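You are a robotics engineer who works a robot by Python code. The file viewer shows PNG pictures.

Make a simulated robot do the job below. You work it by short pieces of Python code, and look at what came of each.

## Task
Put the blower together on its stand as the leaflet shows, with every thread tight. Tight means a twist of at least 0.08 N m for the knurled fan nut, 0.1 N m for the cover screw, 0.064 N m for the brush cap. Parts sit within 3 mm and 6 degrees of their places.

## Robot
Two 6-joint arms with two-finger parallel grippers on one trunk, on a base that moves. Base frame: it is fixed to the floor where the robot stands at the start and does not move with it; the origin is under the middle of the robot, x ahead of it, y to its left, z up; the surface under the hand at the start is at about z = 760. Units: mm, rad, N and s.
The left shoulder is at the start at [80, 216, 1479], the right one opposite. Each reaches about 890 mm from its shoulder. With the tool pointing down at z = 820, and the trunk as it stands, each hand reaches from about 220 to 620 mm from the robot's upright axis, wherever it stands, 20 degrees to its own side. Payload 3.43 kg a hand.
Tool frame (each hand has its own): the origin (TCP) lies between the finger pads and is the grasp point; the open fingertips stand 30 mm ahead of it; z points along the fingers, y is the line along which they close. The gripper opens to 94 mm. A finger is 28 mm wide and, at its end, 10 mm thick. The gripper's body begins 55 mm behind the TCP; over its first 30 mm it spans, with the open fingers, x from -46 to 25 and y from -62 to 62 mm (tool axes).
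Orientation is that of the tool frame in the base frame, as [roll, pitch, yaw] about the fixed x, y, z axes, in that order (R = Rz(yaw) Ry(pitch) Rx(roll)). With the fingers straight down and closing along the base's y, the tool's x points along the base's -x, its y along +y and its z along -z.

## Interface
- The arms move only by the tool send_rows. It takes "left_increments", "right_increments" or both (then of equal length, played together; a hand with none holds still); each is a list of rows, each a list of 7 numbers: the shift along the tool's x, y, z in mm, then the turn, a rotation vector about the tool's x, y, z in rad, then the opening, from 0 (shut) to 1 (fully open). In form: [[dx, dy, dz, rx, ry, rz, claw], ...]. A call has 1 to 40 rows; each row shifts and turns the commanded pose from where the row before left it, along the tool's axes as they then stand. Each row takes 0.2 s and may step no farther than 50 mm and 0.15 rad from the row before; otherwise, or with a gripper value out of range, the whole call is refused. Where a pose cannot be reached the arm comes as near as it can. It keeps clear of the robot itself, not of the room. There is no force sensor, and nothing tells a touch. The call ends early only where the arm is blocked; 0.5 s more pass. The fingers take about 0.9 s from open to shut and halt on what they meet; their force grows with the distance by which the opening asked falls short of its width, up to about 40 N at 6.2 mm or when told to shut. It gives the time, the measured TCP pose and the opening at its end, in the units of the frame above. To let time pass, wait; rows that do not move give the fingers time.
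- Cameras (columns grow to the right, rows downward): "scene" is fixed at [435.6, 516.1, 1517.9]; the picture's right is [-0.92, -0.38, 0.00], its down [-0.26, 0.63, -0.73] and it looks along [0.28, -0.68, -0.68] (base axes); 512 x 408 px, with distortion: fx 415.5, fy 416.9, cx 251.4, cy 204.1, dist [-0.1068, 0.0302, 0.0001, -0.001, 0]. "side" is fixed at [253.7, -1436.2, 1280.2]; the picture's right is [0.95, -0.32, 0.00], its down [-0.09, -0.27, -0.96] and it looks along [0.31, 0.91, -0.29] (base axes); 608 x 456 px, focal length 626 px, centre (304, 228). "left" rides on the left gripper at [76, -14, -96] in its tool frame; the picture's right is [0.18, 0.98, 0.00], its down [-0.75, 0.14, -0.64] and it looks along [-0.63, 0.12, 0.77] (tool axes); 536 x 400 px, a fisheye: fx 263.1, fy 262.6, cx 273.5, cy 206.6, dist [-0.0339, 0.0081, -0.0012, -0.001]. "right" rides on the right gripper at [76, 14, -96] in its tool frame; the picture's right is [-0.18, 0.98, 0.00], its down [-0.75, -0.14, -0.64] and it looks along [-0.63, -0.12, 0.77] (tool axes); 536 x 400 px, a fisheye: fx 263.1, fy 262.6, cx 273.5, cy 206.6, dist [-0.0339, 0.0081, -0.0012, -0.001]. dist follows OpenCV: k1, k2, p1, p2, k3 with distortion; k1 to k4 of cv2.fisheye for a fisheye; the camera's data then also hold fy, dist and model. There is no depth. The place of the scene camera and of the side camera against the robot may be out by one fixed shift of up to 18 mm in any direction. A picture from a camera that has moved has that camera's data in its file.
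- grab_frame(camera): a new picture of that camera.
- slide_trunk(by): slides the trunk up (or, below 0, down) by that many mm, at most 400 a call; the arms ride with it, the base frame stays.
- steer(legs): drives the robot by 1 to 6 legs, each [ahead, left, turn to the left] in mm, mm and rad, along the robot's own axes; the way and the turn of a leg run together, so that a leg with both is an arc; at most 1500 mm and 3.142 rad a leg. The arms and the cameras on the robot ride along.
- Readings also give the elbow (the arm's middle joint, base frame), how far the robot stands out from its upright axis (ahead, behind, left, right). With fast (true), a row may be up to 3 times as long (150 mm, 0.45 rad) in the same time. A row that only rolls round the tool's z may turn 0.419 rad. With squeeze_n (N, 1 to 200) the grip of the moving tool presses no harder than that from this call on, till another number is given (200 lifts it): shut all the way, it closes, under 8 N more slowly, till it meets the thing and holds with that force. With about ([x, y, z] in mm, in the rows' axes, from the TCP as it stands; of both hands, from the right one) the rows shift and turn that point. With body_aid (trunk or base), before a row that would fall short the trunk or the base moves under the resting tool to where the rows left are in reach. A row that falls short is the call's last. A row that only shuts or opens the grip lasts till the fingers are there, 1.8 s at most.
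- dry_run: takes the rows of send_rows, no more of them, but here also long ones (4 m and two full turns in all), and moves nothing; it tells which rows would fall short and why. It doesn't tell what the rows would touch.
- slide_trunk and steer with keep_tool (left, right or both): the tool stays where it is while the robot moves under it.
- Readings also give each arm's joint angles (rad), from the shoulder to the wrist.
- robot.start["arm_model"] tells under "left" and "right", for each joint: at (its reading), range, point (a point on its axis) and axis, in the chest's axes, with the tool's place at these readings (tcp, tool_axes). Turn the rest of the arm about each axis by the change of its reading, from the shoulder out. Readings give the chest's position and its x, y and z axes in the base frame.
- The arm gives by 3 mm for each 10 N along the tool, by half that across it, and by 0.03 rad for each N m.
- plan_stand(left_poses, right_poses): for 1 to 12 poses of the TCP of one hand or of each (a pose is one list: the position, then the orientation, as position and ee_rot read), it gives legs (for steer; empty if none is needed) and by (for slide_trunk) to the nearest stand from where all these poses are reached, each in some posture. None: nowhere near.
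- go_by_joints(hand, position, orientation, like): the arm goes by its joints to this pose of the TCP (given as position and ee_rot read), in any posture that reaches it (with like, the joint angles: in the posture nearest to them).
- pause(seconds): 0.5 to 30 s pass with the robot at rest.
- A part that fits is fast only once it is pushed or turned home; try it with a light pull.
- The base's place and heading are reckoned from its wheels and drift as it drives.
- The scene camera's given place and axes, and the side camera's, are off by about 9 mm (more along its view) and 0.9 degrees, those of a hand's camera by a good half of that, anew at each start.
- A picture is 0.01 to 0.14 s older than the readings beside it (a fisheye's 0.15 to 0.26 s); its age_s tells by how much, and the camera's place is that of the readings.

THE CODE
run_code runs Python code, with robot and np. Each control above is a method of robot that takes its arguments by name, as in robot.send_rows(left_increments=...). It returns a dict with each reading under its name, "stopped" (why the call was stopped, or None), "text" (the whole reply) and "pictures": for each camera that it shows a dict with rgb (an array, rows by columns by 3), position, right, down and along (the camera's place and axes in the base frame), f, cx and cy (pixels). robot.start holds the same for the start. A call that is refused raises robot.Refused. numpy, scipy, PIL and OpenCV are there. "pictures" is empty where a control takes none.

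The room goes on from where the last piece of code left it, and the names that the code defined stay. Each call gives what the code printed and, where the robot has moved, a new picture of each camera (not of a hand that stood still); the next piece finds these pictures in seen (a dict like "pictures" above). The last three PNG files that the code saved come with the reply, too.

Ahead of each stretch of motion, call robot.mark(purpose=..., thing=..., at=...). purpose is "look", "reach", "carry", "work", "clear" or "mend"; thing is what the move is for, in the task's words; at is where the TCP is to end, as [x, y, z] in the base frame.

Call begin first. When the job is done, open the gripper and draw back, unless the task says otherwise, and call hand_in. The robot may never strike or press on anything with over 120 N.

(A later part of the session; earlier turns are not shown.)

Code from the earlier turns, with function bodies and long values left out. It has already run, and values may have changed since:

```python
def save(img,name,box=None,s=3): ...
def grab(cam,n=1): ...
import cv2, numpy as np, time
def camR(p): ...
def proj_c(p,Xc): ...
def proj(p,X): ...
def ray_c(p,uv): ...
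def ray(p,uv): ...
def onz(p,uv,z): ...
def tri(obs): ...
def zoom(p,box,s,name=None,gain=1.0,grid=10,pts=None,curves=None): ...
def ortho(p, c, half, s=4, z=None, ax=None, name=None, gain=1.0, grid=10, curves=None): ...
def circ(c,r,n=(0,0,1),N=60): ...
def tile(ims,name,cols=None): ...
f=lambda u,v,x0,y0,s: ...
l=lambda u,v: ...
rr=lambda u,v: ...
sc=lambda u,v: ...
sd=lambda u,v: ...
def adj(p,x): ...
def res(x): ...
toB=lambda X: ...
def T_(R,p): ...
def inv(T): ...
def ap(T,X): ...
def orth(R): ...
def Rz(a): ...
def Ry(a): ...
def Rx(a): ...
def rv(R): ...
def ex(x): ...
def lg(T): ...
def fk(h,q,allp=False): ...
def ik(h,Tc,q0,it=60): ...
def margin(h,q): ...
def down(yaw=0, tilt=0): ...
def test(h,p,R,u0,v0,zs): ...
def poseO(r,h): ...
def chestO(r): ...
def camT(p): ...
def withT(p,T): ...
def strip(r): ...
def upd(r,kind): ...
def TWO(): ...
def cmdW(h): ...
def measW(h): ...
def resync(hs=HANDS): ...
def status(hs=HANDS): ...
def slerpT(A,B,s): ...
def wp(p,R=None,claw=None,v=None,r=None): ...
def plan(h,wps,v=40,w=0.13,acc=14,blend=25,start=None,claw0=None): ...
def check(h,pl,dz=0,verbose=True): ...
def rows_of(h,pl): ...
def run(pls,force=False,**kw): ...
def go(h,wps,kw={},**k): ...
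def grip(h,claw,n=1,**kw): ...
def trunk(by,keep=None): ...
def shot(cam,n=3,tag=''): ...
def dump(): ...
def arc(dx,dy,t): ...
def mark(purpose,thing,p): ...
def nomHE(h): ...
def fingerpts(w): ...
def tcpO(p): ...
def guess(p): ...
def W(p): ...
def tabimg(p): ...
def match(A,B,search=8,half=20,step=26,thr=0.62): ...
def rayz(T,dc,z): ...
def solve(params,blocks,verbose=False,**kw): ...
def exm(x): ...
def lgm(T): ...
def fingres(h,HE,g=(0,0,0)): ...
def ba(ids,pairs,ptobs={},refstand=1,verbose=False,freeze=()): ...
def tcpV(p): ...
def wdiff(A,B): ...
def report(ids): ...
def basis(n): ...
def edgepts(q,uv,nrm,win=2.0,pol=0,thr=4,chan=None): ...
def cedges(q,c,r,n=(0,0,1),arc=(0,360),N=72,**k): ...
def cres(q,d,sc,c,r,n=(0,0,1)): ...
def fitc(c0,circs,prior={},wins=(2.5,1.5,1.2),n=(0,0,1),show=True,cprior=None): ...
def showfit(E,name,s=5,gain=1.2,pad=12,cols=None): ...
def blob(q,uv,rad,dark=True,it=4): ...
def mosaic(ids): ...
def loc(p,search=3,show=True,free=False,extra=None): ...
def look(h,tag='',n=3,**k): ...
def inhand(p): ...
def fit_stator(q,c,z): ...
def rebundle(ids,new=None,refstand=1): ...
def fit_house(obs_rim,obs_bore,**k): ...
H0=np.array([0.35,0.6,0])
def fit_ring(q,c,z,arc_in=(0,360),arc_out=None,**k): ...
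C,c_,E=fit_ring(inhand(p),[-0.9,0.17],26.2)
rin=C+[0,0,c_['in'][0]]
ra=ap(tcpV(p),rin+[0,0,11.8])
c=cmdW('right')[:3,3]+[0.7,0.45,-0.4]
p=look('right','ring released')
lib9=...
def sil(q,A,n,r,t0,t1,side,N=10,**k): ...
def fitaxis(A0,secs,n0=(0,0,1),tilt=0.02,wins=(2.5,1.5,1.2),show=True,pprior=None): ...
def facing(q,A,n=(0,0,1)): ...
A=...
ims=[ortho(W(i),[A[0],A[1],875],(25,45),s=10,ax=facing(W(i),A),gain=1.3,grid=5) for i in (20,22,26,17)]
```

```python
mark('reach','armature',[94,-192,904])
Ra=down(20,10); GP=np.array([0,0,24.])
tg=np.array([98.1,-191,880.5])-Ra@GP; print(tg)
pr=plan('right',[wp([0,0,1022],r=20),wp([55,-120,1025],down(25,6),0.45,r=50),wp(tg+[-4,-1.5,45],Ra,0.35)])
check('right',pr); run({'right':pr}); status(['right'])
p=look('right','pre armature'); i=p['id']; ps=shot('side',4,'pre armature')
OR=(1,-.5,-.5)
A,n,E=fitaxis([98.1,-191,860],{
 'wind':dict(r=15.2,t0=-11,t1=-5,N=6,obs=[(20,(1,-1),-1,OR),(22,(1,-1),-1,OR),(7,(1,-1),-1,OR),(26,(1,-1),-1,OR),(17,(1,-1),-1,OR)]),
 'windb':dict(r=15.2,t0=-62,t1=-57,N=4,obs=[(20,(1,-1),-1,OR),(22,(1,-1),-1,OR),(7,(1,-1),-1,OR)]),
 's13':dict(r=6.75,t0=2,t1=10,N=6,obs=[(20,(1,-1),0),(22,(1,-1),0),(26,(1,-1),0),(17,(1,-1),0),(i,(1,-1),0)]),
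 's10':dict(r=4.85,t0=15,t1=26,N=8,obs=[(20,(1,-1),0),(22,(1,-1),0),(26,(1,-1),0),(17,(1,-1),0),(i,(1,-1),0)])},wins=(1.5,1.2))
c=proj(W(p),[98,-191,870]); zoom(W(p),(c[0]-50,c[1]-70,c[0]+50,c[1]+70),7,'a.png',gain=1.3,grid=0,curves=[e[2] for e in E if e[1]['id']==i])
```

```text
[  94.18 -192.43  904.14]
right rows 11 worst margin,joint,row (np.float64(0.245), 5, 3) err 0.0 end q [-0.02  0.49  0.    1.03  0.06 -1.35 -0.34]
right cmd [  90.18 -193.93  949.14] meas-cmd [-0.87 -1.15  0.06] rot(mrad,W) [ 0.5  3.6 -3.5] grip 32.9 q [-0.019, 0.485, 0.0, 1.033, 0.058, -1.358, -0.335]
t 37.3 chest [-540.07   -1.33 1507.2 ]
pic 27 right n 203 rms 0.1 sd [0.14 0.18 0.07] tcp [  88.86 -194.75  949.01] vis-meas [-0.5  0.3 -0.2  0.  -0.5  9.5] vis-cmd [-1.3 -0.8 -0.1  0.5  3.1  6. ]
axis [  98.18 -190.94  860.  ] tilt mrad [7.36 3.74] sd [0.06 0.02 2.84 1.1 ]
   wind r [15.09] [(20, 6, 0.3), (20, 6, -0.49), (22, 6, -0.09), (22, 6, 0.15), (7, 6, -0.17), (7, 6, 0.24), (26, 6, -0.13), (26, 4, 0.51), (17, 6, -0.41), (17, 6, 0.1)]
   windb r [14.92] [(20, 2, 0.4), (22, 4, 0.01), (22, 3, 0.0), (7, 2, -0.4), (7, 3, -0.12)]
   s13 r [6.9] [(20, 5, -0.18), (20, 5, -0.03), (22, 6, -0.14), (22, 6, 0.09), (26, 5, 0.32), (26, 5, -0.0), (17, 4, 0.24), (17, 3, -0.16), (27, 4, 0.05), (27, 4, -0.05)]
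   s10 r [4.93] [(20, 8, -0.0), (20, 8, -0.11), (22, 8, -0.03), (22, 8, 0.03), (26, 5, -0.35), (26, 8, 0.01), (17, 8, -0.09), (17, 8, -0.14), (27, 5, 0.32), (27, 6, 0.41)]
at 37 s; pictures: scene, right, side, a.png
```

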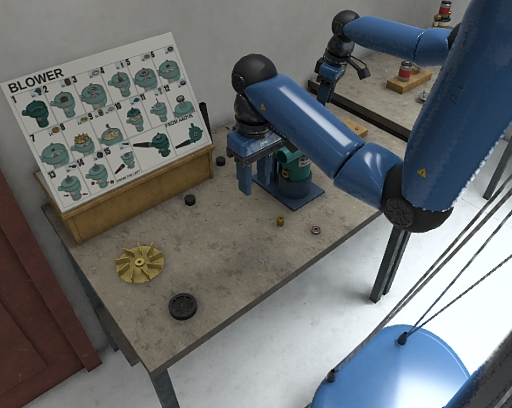

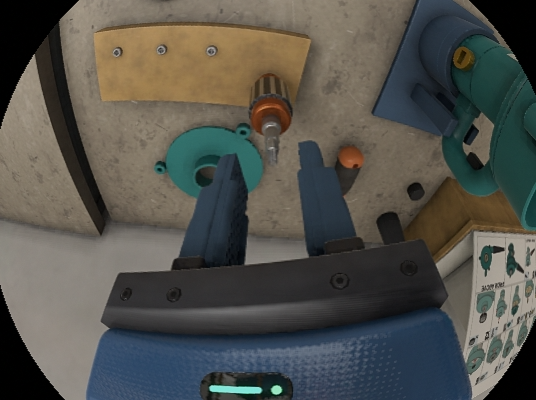

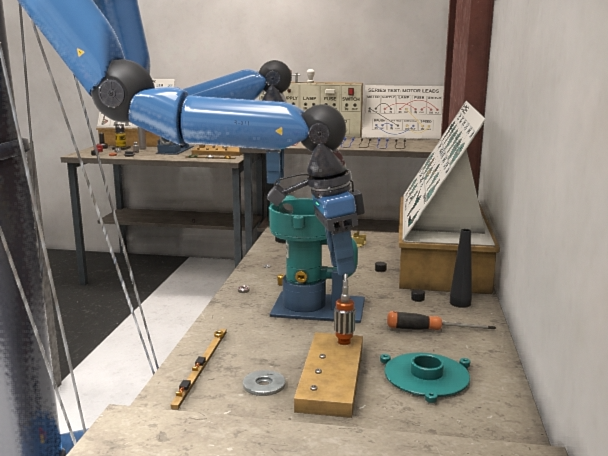

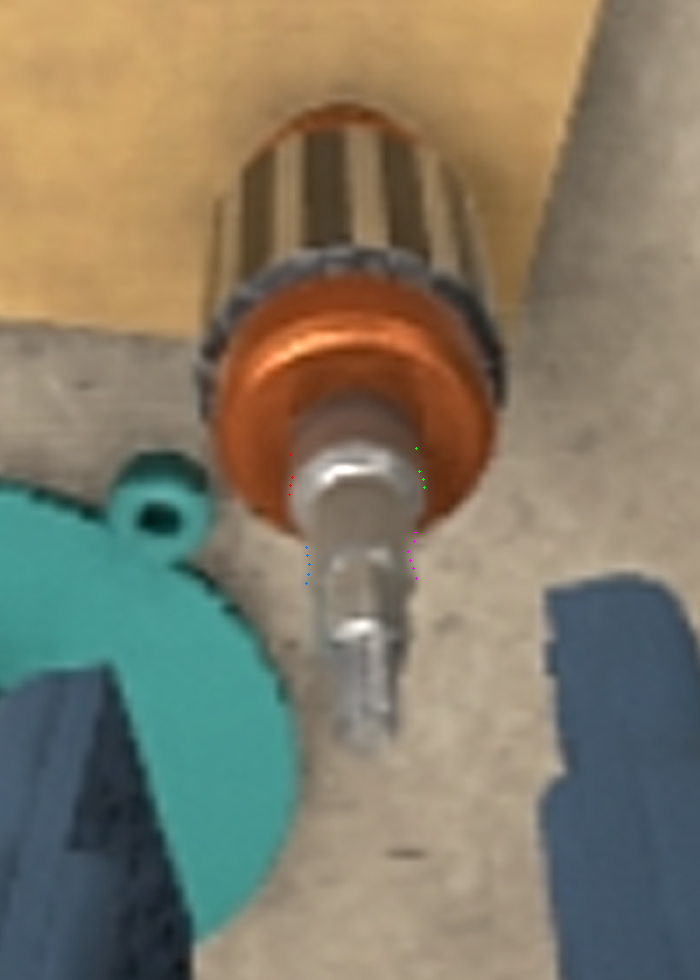

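```python
tg=np.array([98.25,-190.9,880.5])-Ra@GP+[0.9,0.7,0]
go('right',[wp(tg+[-1,-0.3,18],claw=0.27,r=8,v=20),wp(tg,claw=0.2,v=10)])
p=look('right','armature open'); print(ap(inv(tcpV(p)),[98.25,-190.9,880.5]))
grip('right',0.0,squeeze_n=200); status(['right'])
p=look('right','armature held'); print(ap(inv(tcpV(p)),[98.25,-190.9,880.5]))
ps=shot('side',4,'armature held')
tile([zoom(W(i),(225,70,325,230),5,gain=1.4,grid=0) for i in (p['id']-1,p['id'])]+[zoom(W(ps),(320,240,370,360),6.6,grid=0)],'a.png')
```

```text
pic 29 right n 199 rms 0.09 sd [0.1  0.14 0.06] tcp [  94.69 -192.57  904.73] vis-meas [-0.1 -0.3  0.2  1.8 -1.9  1.6] vis-cmd [-0.5 -0.9  0.6  1.3  4.6 -2.9]
[ 0.26  0.3  24.55]
right cmd [  95.23 -191.63  904.14] meas-cmd [-0.35 -0.69  0.06] rot(mrad,W) [ 1.4  7.1 -4.2] grip 9.3 q [-0.026, 0.562, 0.0, 0.757, 0.061, -1.159, -0.34]
t 39.4 chest [-539.98   -1.28 1507.2 ]
pic 30 right n 208 rms 0.09 sd [0.1  0.13 0.06] tcp [  95.17 -192.04  903.86] vis-meas [ 0.3  0.3 -0.3 -0.1 -2.5  1.3] vis-cmd [-0.1 -0.4 -0.3  1.3  4.6 -2.9]
[ 0.73 -0.04 23.58]
at 39 s; pictures: scene, right, side, a.png
```

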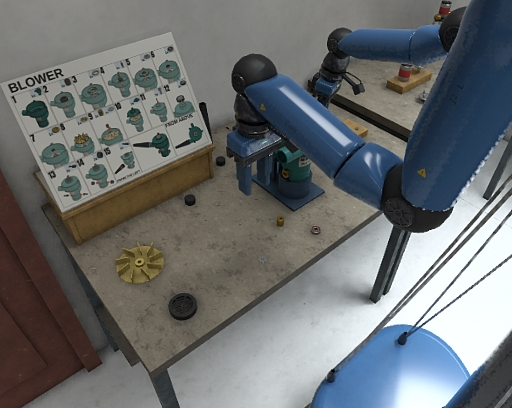

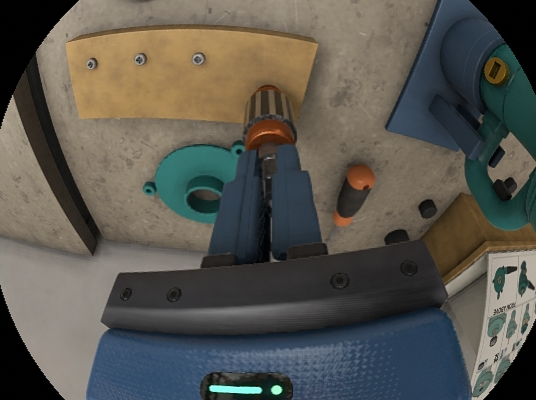

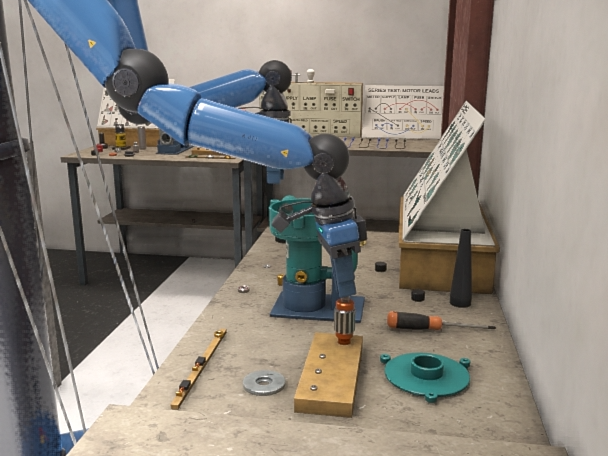

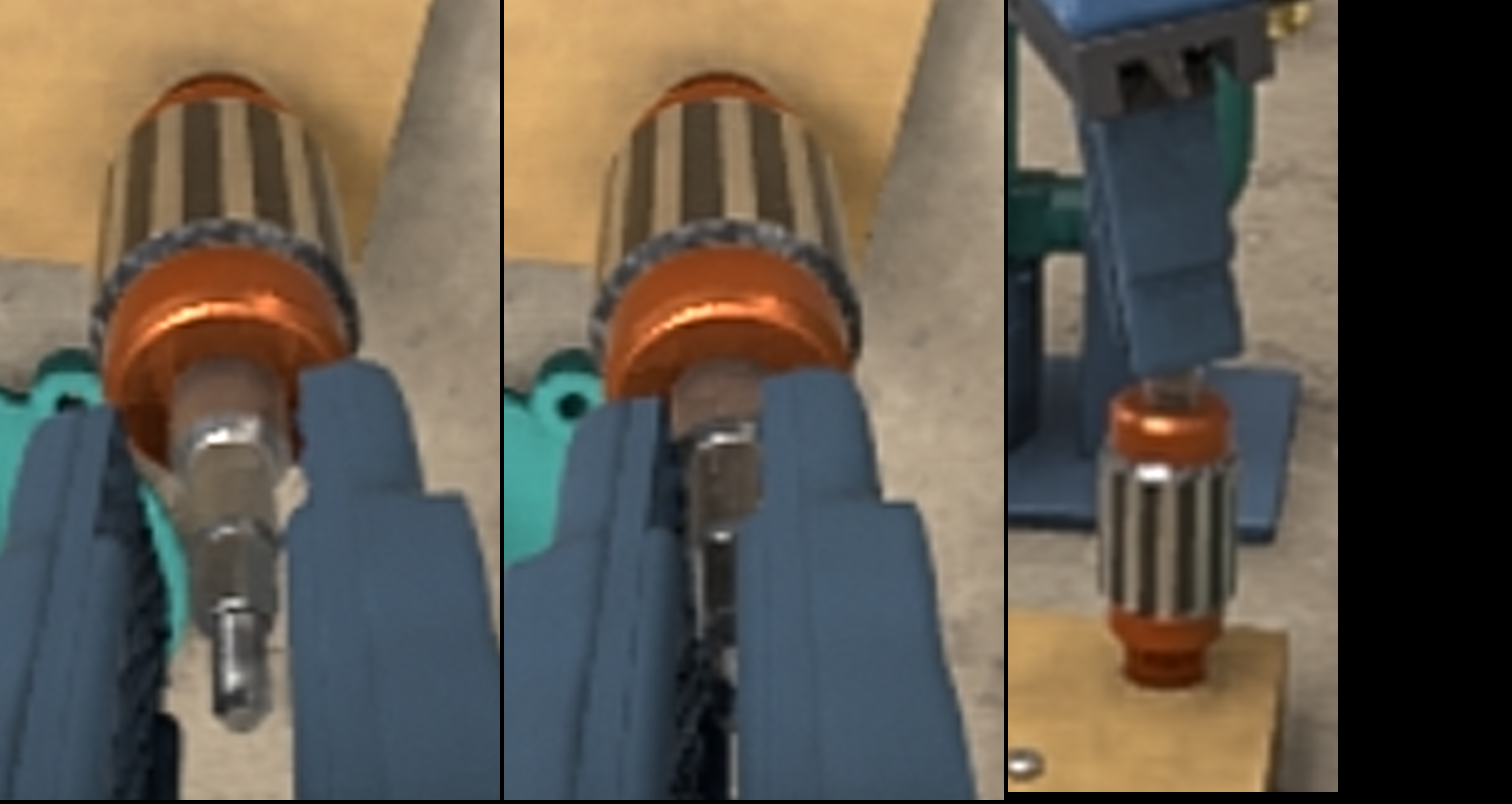

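```python
ARM=inv(tcpV(30))@T_(np.eye(3),[98.25,-190.9,0])   # armature frame (z as it stood) in the tool
c=cmdW('right')[:3,3]; off=c[:2]-[98.25,-190.9]
mark('carry','armature',[H0[0]+off[0],H0[1]+off[1],962])
pr=plan('right',[wp(c+[0,0,35],v=14,r=5),wp([c[0]-6,c[1]+10,1128],r=45),wp([H0[0]+off[0],H0[1]+off[1],1126])])
check('right',pr); run({'right':pr}); status(['right'])
p=look('right','armature high'); ps=shot('side',5,'armature high'); pl_=look('left','armature high'); pc=shot('scene',3,'armature high')
Tarm=tcpV(p)@ARM; print(Tarm[:3,3]+Tarm[:3,2]*780,Tarm[:3,2]*1000)
cc=ap(Tarm,[0,0,810])
tile([ortho(W(q),cc,(35,80),s=6,ax=facing(W(q),cc),gain=1.3,grid=10) for q in (ps,pc)]+[zoom(W(p),(225,70,325,230),6,gain=1.4,grid=0)],'a.png'); print(cc)
```

```text
right rows 15 worst margin,joint,row (np.float64(0.055), 5, 14) err 0.0 end q [-0.45  0.42  0.    1.7  -0.02 -1.95  0.09]
right cmd [  -2.67   -0.13 1126.  ] meas-cmd [-0.96  0.04 -0.39] rot(mrad,W) [ 1.4  7.1 -4.2] grip 9.2 q [-0.45, 0.421, 0.0, 1.703, -0.016, -1.957, 0.096]
t 43.6 chest [-539.99   -0.84 1508.2 ]
pic 32 right n 454 rms 0.09 sd [0.12 0.16 0.08] tcp [  -1.98    0.35 1125.23] vis-meas [ 1.6  0.4 -0.4 -1.4 -0.8  0.8] vis-cmd [ 0.7  0.5 -0.8 -0.   6.3 -3.4]
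pic 34 left n 408 rms 0.05 sd [0.07 0.1  0.04] tcp [-100.46  234.84 1000.43] vis-meas [ 0.8  0.5  0.5  0.5 -0.  -1.9] vis-cmd [-0.6 -0.3  0.5  0.4 -0.8 -1.8]
[   0.9     1.33 1001.36] [   1.66    1.28 1000.  ]
[   0.95    1.36 1031.36]
at 44 s; pictures: scene, right, side, a.png
```

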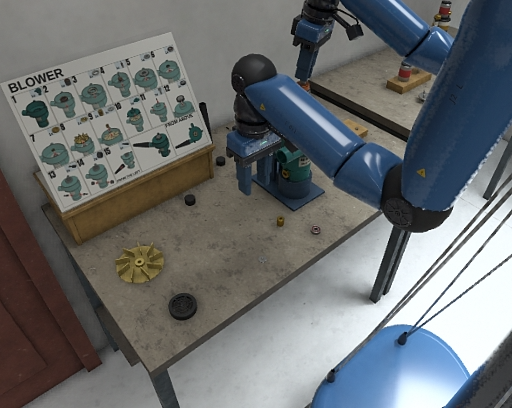

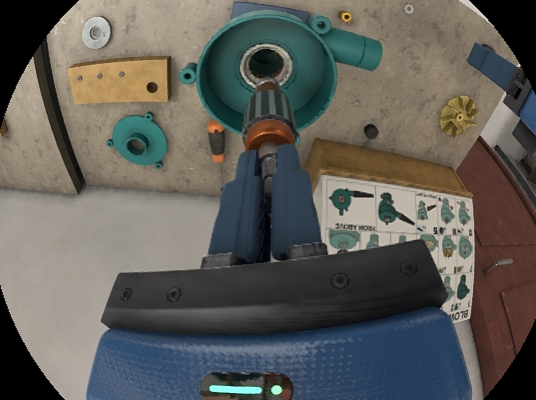

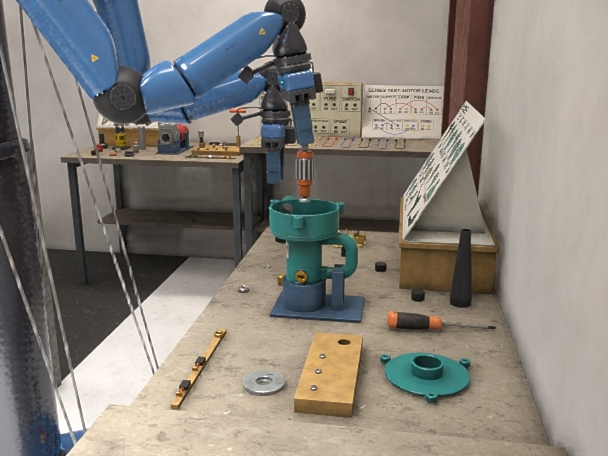

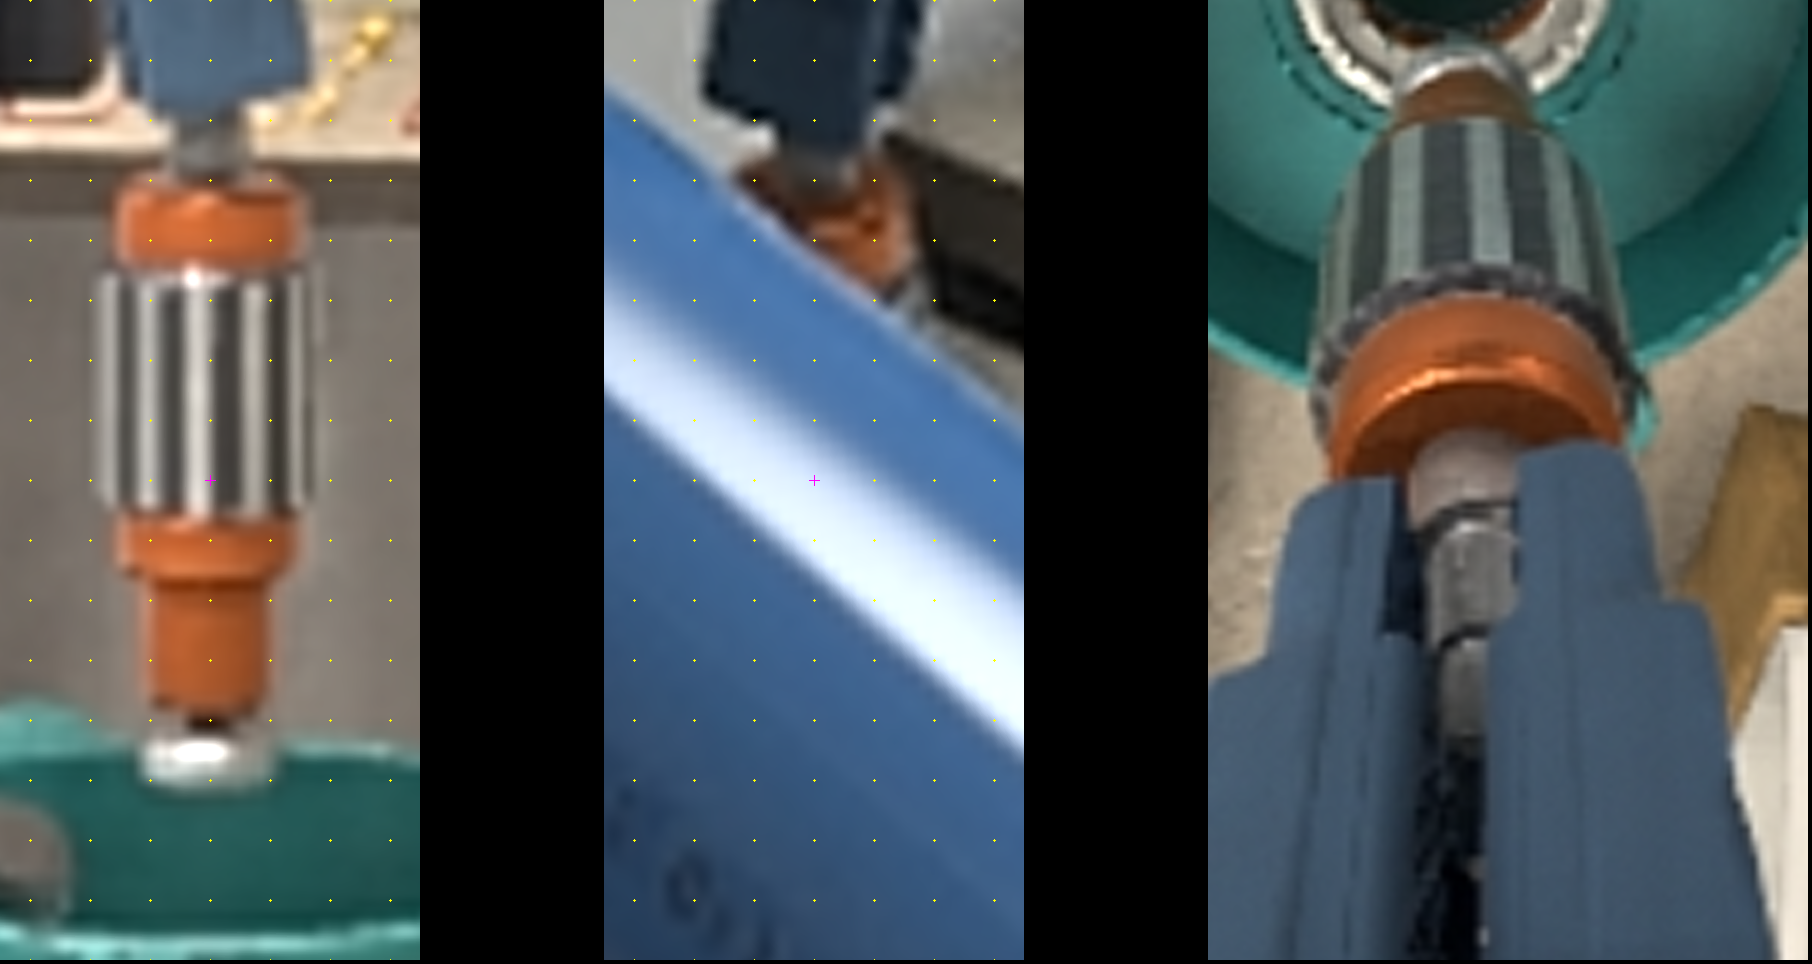

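```python
c=cmdW('right')[:3,3]+[-0.2,-0.4,0]
go('right',[wp([c[0],c[1],1019],v=28)]); status(['right'])
p=look('right','armature entering'); Tarm=tcpV(p)@ARM
print(ap(Tarm,[0,0,760]),ap(Tarm,[0,0,805]),ap(Tarm,[0,0,880]))
q=W(p)
zoom(q,(215,50,325,170),8,'a.png',gain=1.6,grid=0,curves=[proj(q,circ(H0+[0,0,927],25.1)),proj(q,ap(Tarm,circ([0,0,845],17.3))),proj(q,ap(Tarm,circ([0,0,805],17.3))),proj(q,circ(H0+[0,0,906],18.3))])
```

```text
right cmd [  -2.87   -0.53 1019.  ] meas-cmd [-1.08 -0.63 -1.19] rot(mrad,W) [ 1.4  7.1 -4.2] grip 9.2 q [-0.45, 0.333, 0.0, 1.491, -0.016, -1.655, 0.099]
t 45.8 chest [-540.08   -0.88 1508.2 ]
pic 36 right n 344 rms 0.08 sd [0.09 0.11 0.05] tcp [  -3.48   -0.14 1018.3 ] vis-meas [ 0.5  1.   0.5 -0.9 -1.3  1. ] vis-cmd [-0.6  0.4 -0.7  0.4  5.8 -3.2]
[ -0.57   0.87 874.44] [ -0.52   0.91 919.44] [ -0.43   0.97 994.44]
at 46 s; pictures: scene, right, side, a.png
```

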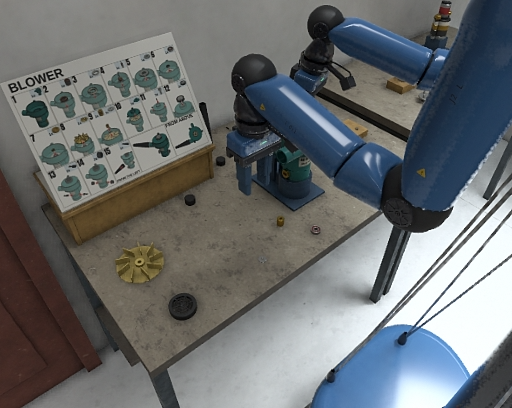

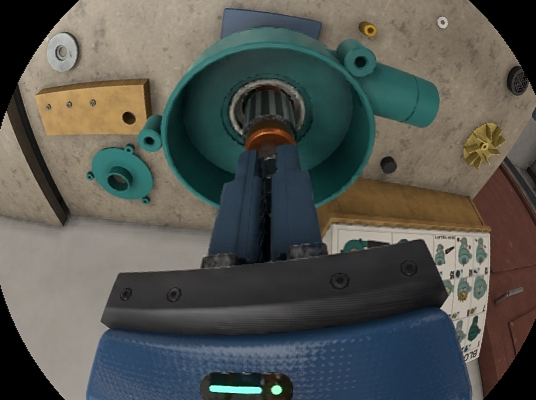

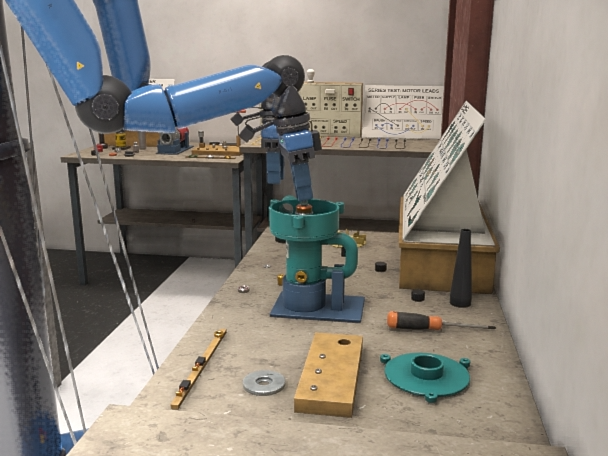

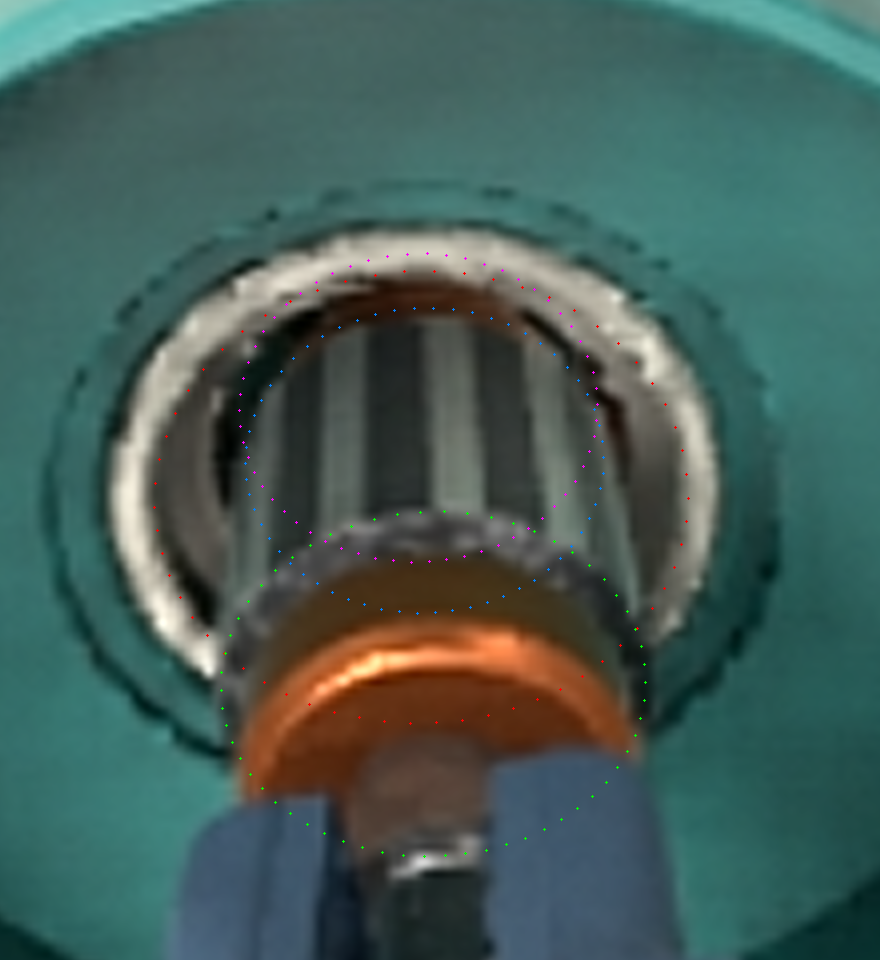

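```python
c=cmdW('right')[:3,3]+[0.7,-0.15,0]
go('right',[wp([c[0],c[1],1012],v=8,r=2),wp([c[0],c[1],975],v=8),wp([c[0],c[1],966],v=4)]); status(['right'])
p=look('right','armature low'); Tarm=tcpV(p)@ARM
print(ap(Tarm,[0,0,760]),ap(Tarm,[0,0,880]))
```

```text
right cmd [ -2.17  -0.68 966.  ] meas-cmd [-1.04 -0.14  0.31] rot(mrad,W) [ 1.4  7.1 -4.2] grip 9.2 q [-0.449, 0.326, 0.0, 1.337, -0.014, -1.494, 0.101]
t 48.1 chest [-540.08   -0.88 1508.2 ]
pic 37 right n 234 rms 0.08 sd [0.08 0.09 0.04] tcp [ -2.71  -1.29 966.44] vis-meas [ 0.5 -0.5  0.1 -0.7 -1.5  1. ] vis-cmd [-0.5 -0.6  0.4  0.7  5.6 -3.1]
[  0.23  -0.24 822.58] [  0.35  -0.17 942.58]
at 48 s; pictures: scene, right, side
```

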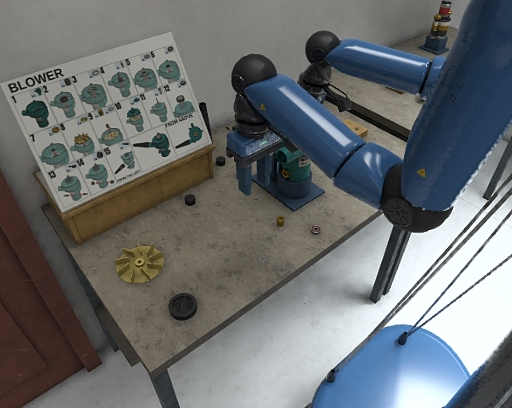

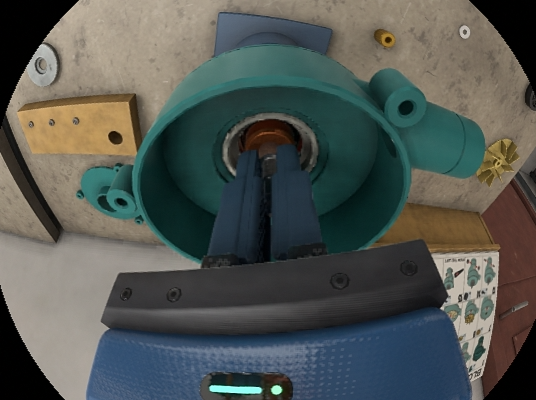

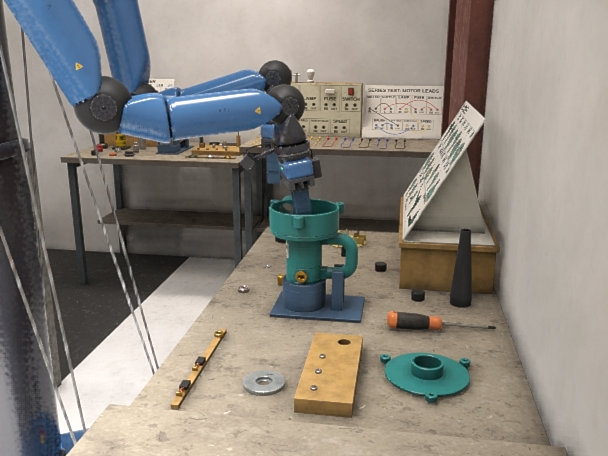

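```python
c=cmdW('right')[:3,3]+[0.0,0.5,0]
go('right',[wp([c[0],c[1],958],v=3)]); status(['right'])
p=look('right','armature seat'); Tarm=tcpV(p)@ARM
print(ap(Tarm,[0,0,760]),ap(Tarm,[0,0,872]))
tile([zoom(W(30),(475,45,520,95),12,gain=1.5,grid=10),zoom(W(27),(440,35,485,85),12,gain=1.5,grid=10),zoom(W(33),(290,265,312,290),24,gain=1.3,grid=5)],'a.png')
```

```text
right cmd [ -2.17  -0.18 958.  ] meas-cmd [-1.29  0.47  3.91] rot(mrad,W) [-4.4  5.  -2.2] grip 9.2 q [-0.452, 0.332, 0.0, 1.312, -0.019, -1.477, 0.105]
t 49.0 chest [-540.92   -1.21 1508.9 ]
pic 38 right n 223 rms 0.08 sd [0.08 0.09 0.04] tcp [ -2.72  -0.46 961.91] vis-meas [ 0.7 -0.8  0.   2.1  0.1 -1.4] vis-cmd [-0.6 -0.3  3.9 -2.2  5.2 -3.7]
[  0.29   0.17 818.05] [  0.35   0.56 930.04]
at 49 s; pictures: scene, right, side, a.png
```

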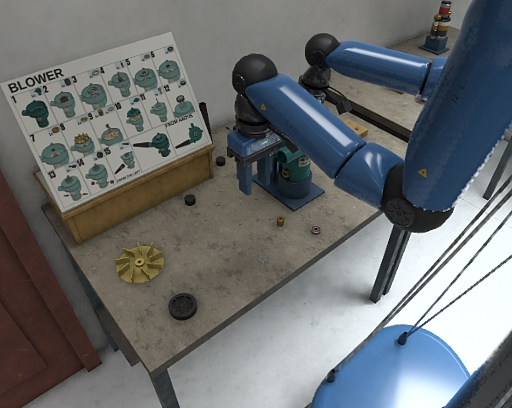

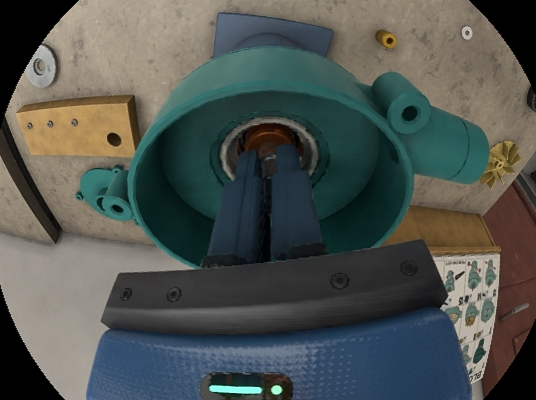

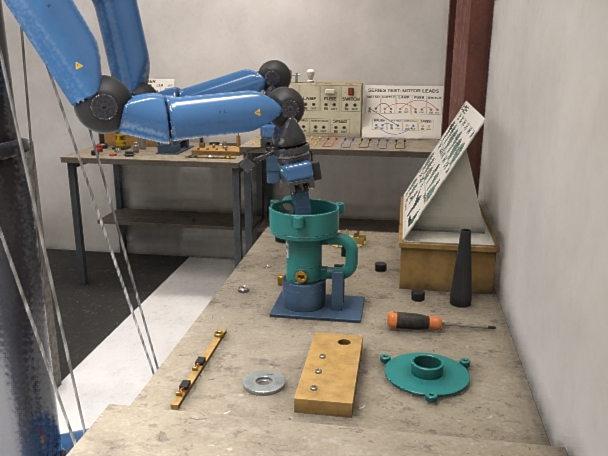

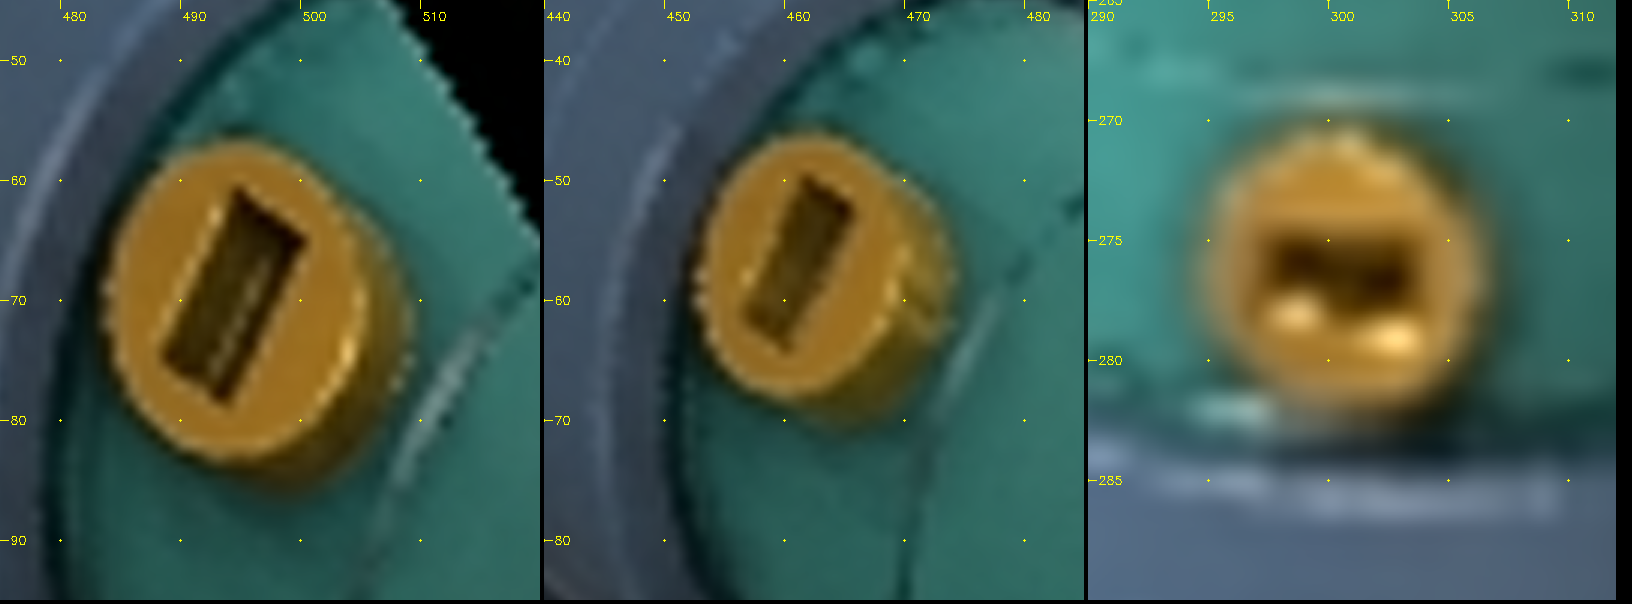

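```python
print(tri([(W(30),(494.6,69.8)),(W(27),(461,57.2)),(W(33),(300.5,276.8))]))
for nm,a,b in [('c1',(494.7,60.5),(461.8,49.3)),('c2',(500.8,64.8),(466,52.3)),('c3',(493.7,79),(460.3,64.7)),('c4',(488.3,75),(456.3,61.7))]:
    print(nm,tri([(W(30),a),(W(27),b)]))
Cp,c_,E=fitc([-17.5,-311.5],{'out':dict(z=767,r=33,obs=[(20,(-100,80),0),(38,(-160,-20),0),(36,(-160,-20),0),(10,(40,140),1),(17,(40,140),1)]),
  'pocket':dict(z=767,r=13,obs=[(10,(-160,0),1),(17,(-160,0),1),(36,(-160,0),1),(20,(-170,0),1)])},wins=(2,1.5,1.2))
tile([ortho(W(i),[-17.5,-311.5,767],42,s=7,gain=1.3,grid=10,curves=[circ(Cp+[0,0,c_[k][0]],c_[k][1]) for k in c_]) for i in (20,36)]+[ortho(W(33),[-17.5,-311.5,767],42,s=7,ax=facing(W(33),np.array([-17.5,-311.5,767])),gain=1.1,curves=[circ(Cp+[0,0,c_[k][0]],c_[k][1]) for k in c_]+[circ(Cp+[0,0,760.1],c_['out'][1])])],'a.png')
```

```text
(array([ -0.19, -40.56, 840.89]), [array([-0.4, -0. ]), array([ 0.3, -0.1]), array([ 0. , -0.1])])
c1 (array([ -7.29, -40.57, 837.37]), [array([ 0., -0.]), array([-0.,  0.])])
c2 (array([ -6.89, -43.76, 847.58]), [array([-0.,  0.]), array([ 0., -0.])])
c3 (array([  6.62, -43.06, 846.61]), [array([-0. ,  0.1]), array([ 0. , -0.1])])
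c4 (array([  6.58, -41.94, 838.85]), [array([ 0. , -0.1]), array([-0.,  0.])])
centre [ -18.51 -309.48    0.  ] sd [0.09 0.16]
   out z,r [770.52  31.67] sd [0.25 0.11] [(20, 36, 0.27), (38, 16, 0.13), (36, 28, 0.09), (10, 6, 0.58), (17, 5, 0.4)]
   pocket z,r [768.11  13.92] sd [0.2  0.08] [(10, 32, 0.09), (17, 32, 0.1), (36, 32, 0.06), (20, 34, 0.25)]
at 49 s; pictures: a.png
```

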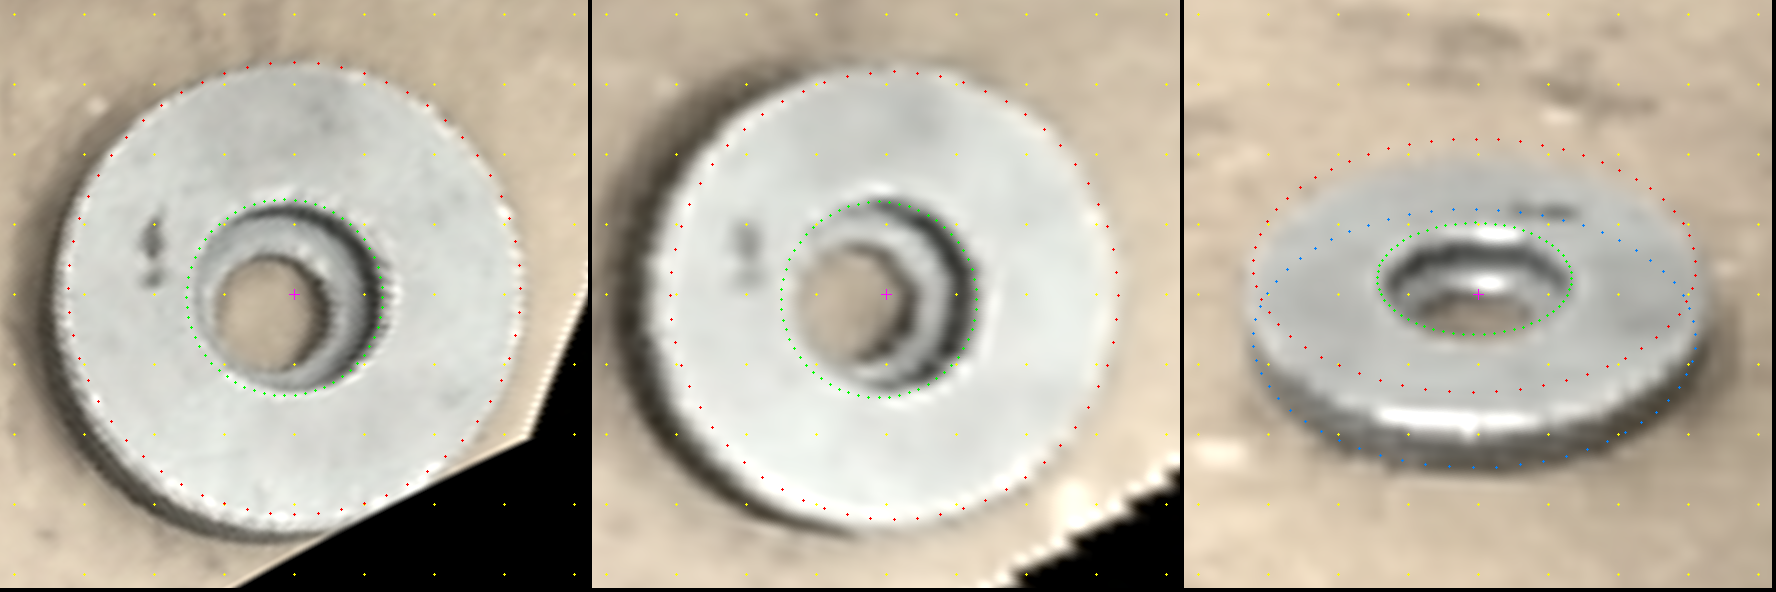

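```python
mark('clear','armature',[-2,0,1025])
c=cmdW('right')[:3,3]
run({'right':[(T_(Ra,c+[0,0,2]),0.2),(T_(Ra,c+[0,0,4]),0.22),(T_(Ra,c+[0,0,4]),0.22)]})
p=look('right','armature released')
mark('reach','bearing plate',[-18.5,-311.5,793])
pr=plan('right',[wp([c[0]-3,c[1]-1,1025],claw=0.3,r=20),wp([-10,-150,1025],down(12,5),0.6,r=60),wp([-18.5,-311.5,880],down(0),0.86,r=40),wp([-18.5,-311.5,812],down(0),0.86)])
check('right',pr); run({'right':pr}); status(['right'])
p=look('right','pre plate'); i=p['id']
zoom(W(p),(190,70,370,230),6,'a.png',gain=1.2,grid=0,curves=[proj(W(p),circ([-18.5,-311.5,z],r)) for z,r in ((768,33.3),(768,13.3),(763,8.3))])
```

```text
pic 39 right n 226 rms 0.08 sd [0.08 0.09 0.04] tcp [ -3.26   0.46 962.5 ] vis-meas [1.  0.6 0.2 0.1 0.3 1.1] vis-cmd [-1.1  0.6  0.5  3.3 -0.4 -3.2]
right rows 16 worst margin,joint,row (np.float64(0.24), 5, 6) err 0.0 end q [ 0.21  0.44  0.    0.65  0.   -1.09 -0.21]
right cmd [ -18.5 -311.5  812. ] meas-cmd [-1.16  0.53 -1.29] rot(mrad,W) [0.9 1.4 3.1] grip 80.2 q [0.211, 0.431, 0.0, 0.663, 0.002, -1.098, -0.215]
t 54.3 chest [-540.49   -0.09 1507.8 ]
pic 40 right n 117 rms 0.07 sd [0.09 0.1  0.1 ] tcp [ -19.58 -311.73  812.25] vis-meas [ 0.1 -0.8  1.5  0.6 -0.1 -1.3] vis-cmd [-1.1 -0.2  0.2  1.5  1.3  1.8]
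at 54 s; pictures: scene, right, side, a.png
```

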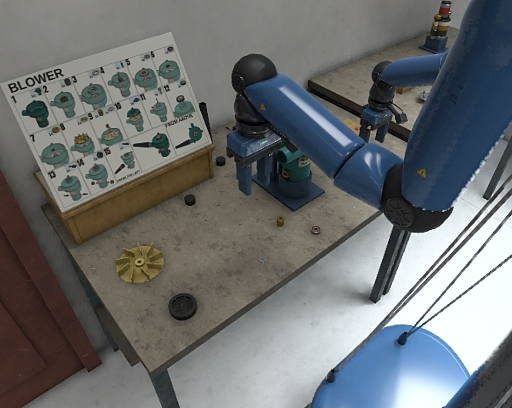

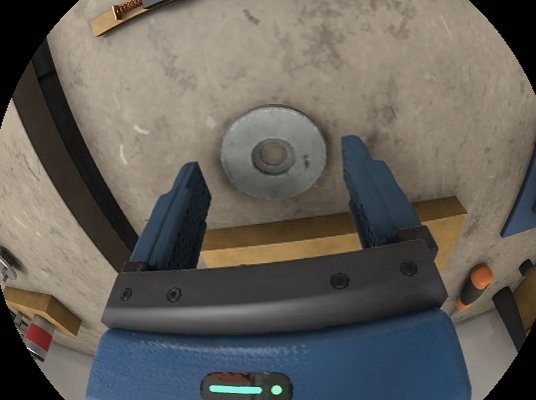

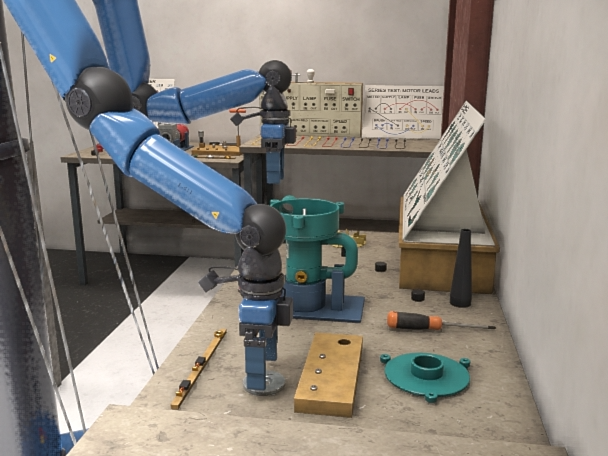

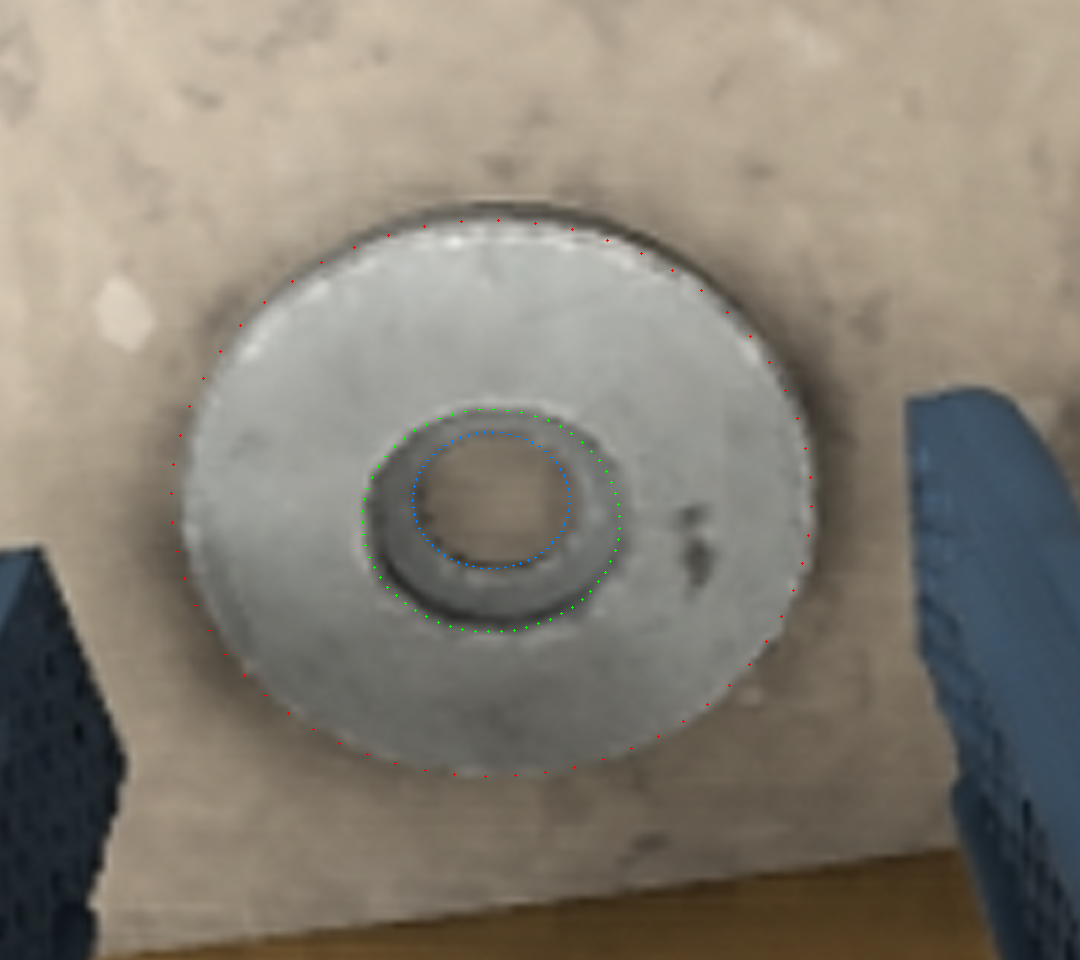

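```python
RB=(1,0,-1)
Cp,c_,E=fitc([-18.5,-310.8],{'out':dict(z=766.5,r=33,obs=[(40,(-110,110),1,RB),(20,(-100,40),1,RB),(36,(-160,-20),1,RB),(33,(10,130),1,RB)]),
 'bot':dict(z=760.8,r=33,sz=.3,obs=[(40,(150,215),1),(20,(90,170),1),(36,(30,130),1),(33,(200,300),1)]),
  'pocket':dict(z=767,r=13.3,obs=[(40,(-100,60),1),(20,(-120,0),1),(36,(-160,0),1)])},wins=(2,1.5,1.2))
tg=np.array([Cp[0]+0.9,Cp[1]+0.2,793.0])
go('right',[wp(tg,claw=0.8,v=10)])
grip('right',0.0,squeeze_n=30); status(['right'])
p=look('right','plate held')
def fit_plate(q,c,z,sz=0.01,arc=(-60,60)): return fitc(c,{'pocket':dict(z=z,r=c_pl['pocket'][1],sr=0.05,sz=sz,obs=[(q,arc,1)])})
c_pl=c_
C,cc,E=fitc(Cp[:2],{'out':dict(z=c_['out'][0],r=c_['out'][1],sz=.01,sr=.1,obs=[(p['id'],(-60,60),1,RB)]),'pocket':dict(z=c_['pocket'][0],r=c_['pocket'][1],sz=.01,sr=.1,obs=[(p['id'],(-100,60),1)])})
PL=inv(tcpV(p))@T_(np.eye(3),C); print(ap(PL,[0,0,760.1]))
```

```text
centre [ -17.95 -310.73    0.  ] sd [0.06 0.04]
   out z,r [767.37  33.35] sd [0.12 0.09] [(40, 17, 0.3), (20, 28, 0.1), (36, 28, 0.11), (33, 24, 0.11)]
   bot z,r [760.61  33.34] sd [0.14 0.09] [(40, 13, 0.09), (20, 16, 0.2), (36, 19, 0.13), (33, 20, 0.15)]
   pocket z,r [766.53  13.69] sd [0.18 0.1 ] [(40, 31, 0.23), (20, 24, 0.18), (36, 32, 0.24)]
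right cmd [ -17.05 -310.53  793.  ] meas-cmd [-1.27  0.02 -0.79] rot(mrad,W) [0.9 2.4 3.1] grip 65.7 q [0.208, 0.557, 0.0, 0.361, 0.002, -0.922, -0.213]
t 56.3 chest [-540.41   -0.04 1507.8 ]
pic 41 right n 98 rms 0.06 sd [0.08 0.09 0.09] tcp [ -18.15 -310.66  792.29] vis-meas [ 0.2 -0.1  0.1  0.8  0.3 -1.2] vis-cmd [-1.1 -0.1 -0.7  1.7  2.8  1.9]
centre [ -18.33 -310.51    0.  ] sd [0.09 0.06]
   out z,r [767.37  33.24] sd [0.01 0.07] [(41, 10, 0.26)]
   pocket z,r [766.53  13.61] sd [0.01 0.07] [(41, 29, 0.16)]
[ 0.09  0.09 32.19]
at 56 s; pictures: scene, right, side
```

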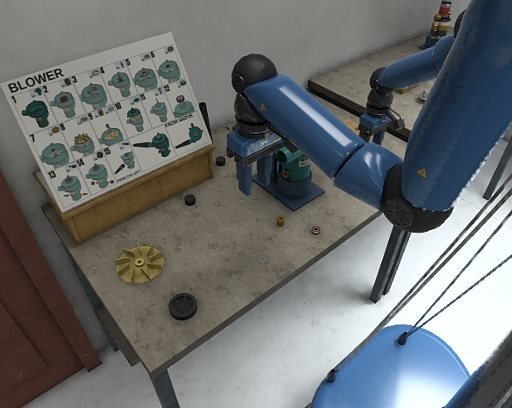

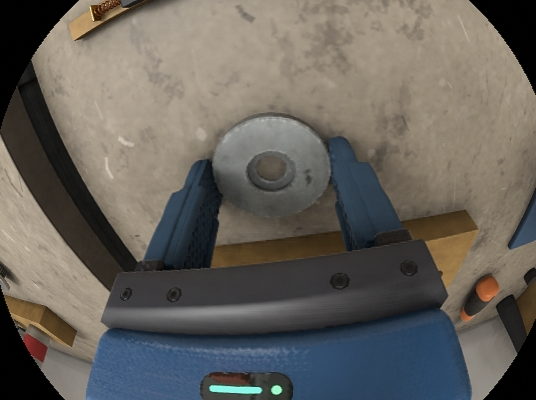

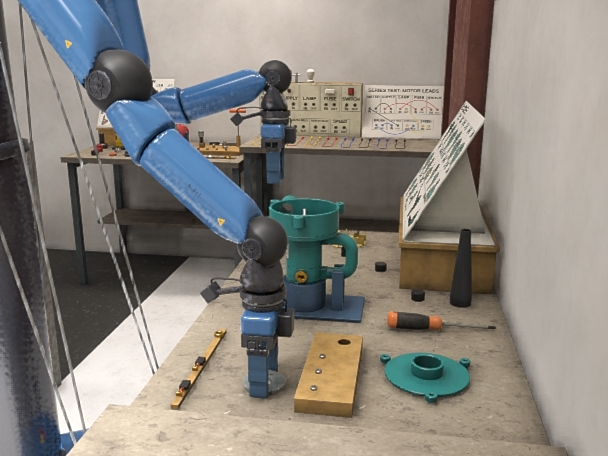

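```python
mark('carry','bearing plate',[0.35,0.6,962.4])
Rg=down(25); t0=np.array([H0[0]+0.6,H0[1],1012])
pr=plan('right',[wp([-17.5,-310,830],r=25,v=25),wp([-15,-170,1025],down(15),r=50),wp([t0[0],t0[1],1025],Rg,r=12),wp(t0,v=20)])
check('right',pr); run({'right':pr})
p=look('right','plate over shaft'); print(ap(tcpV(p)@PL,[0,0,760.1])); ps=shot('side',3)
q=W(p); Tp=tcpV(p)@PL
a=zoom(q,(190,70,370,230),5,gain=1.4,grid=0,curves=[proj(q,ap(Tp,circ([0,0,767.37],33.3))),proj(q,ap(Tp,circ([0,0,766.5],13.6))),proj(q,circ(H0+[0,0,968],3,N=12))])
b=ortho(W(ps),H0+[0,0,975],(45,40),s=10,ax=facing(W(ps),H0+[0,0,975]),gain=1.3); tile([a,b],'a.png')
```

```text
right rows 15 worst margin,joint,row (np.float64(0.144), 5, 9) err 0.0 end q [-0.44  0.45  0.    1.3   0.   -1.75  0.  ]
pic 42 right n 407 rms 0.07 sd [0.08 0.11 0.04] tcp [   0.73    0.79 1014.47] vis-meas [ 0.9  2.5  1.2 -0.7  1.3  0.3] vis-cmd [-0.2  0.2  2.5 -0.8  0.9  3.1]
[  0.58   0.8  982.28]
at 60 s; pictures: scene, right, side, a.png
```

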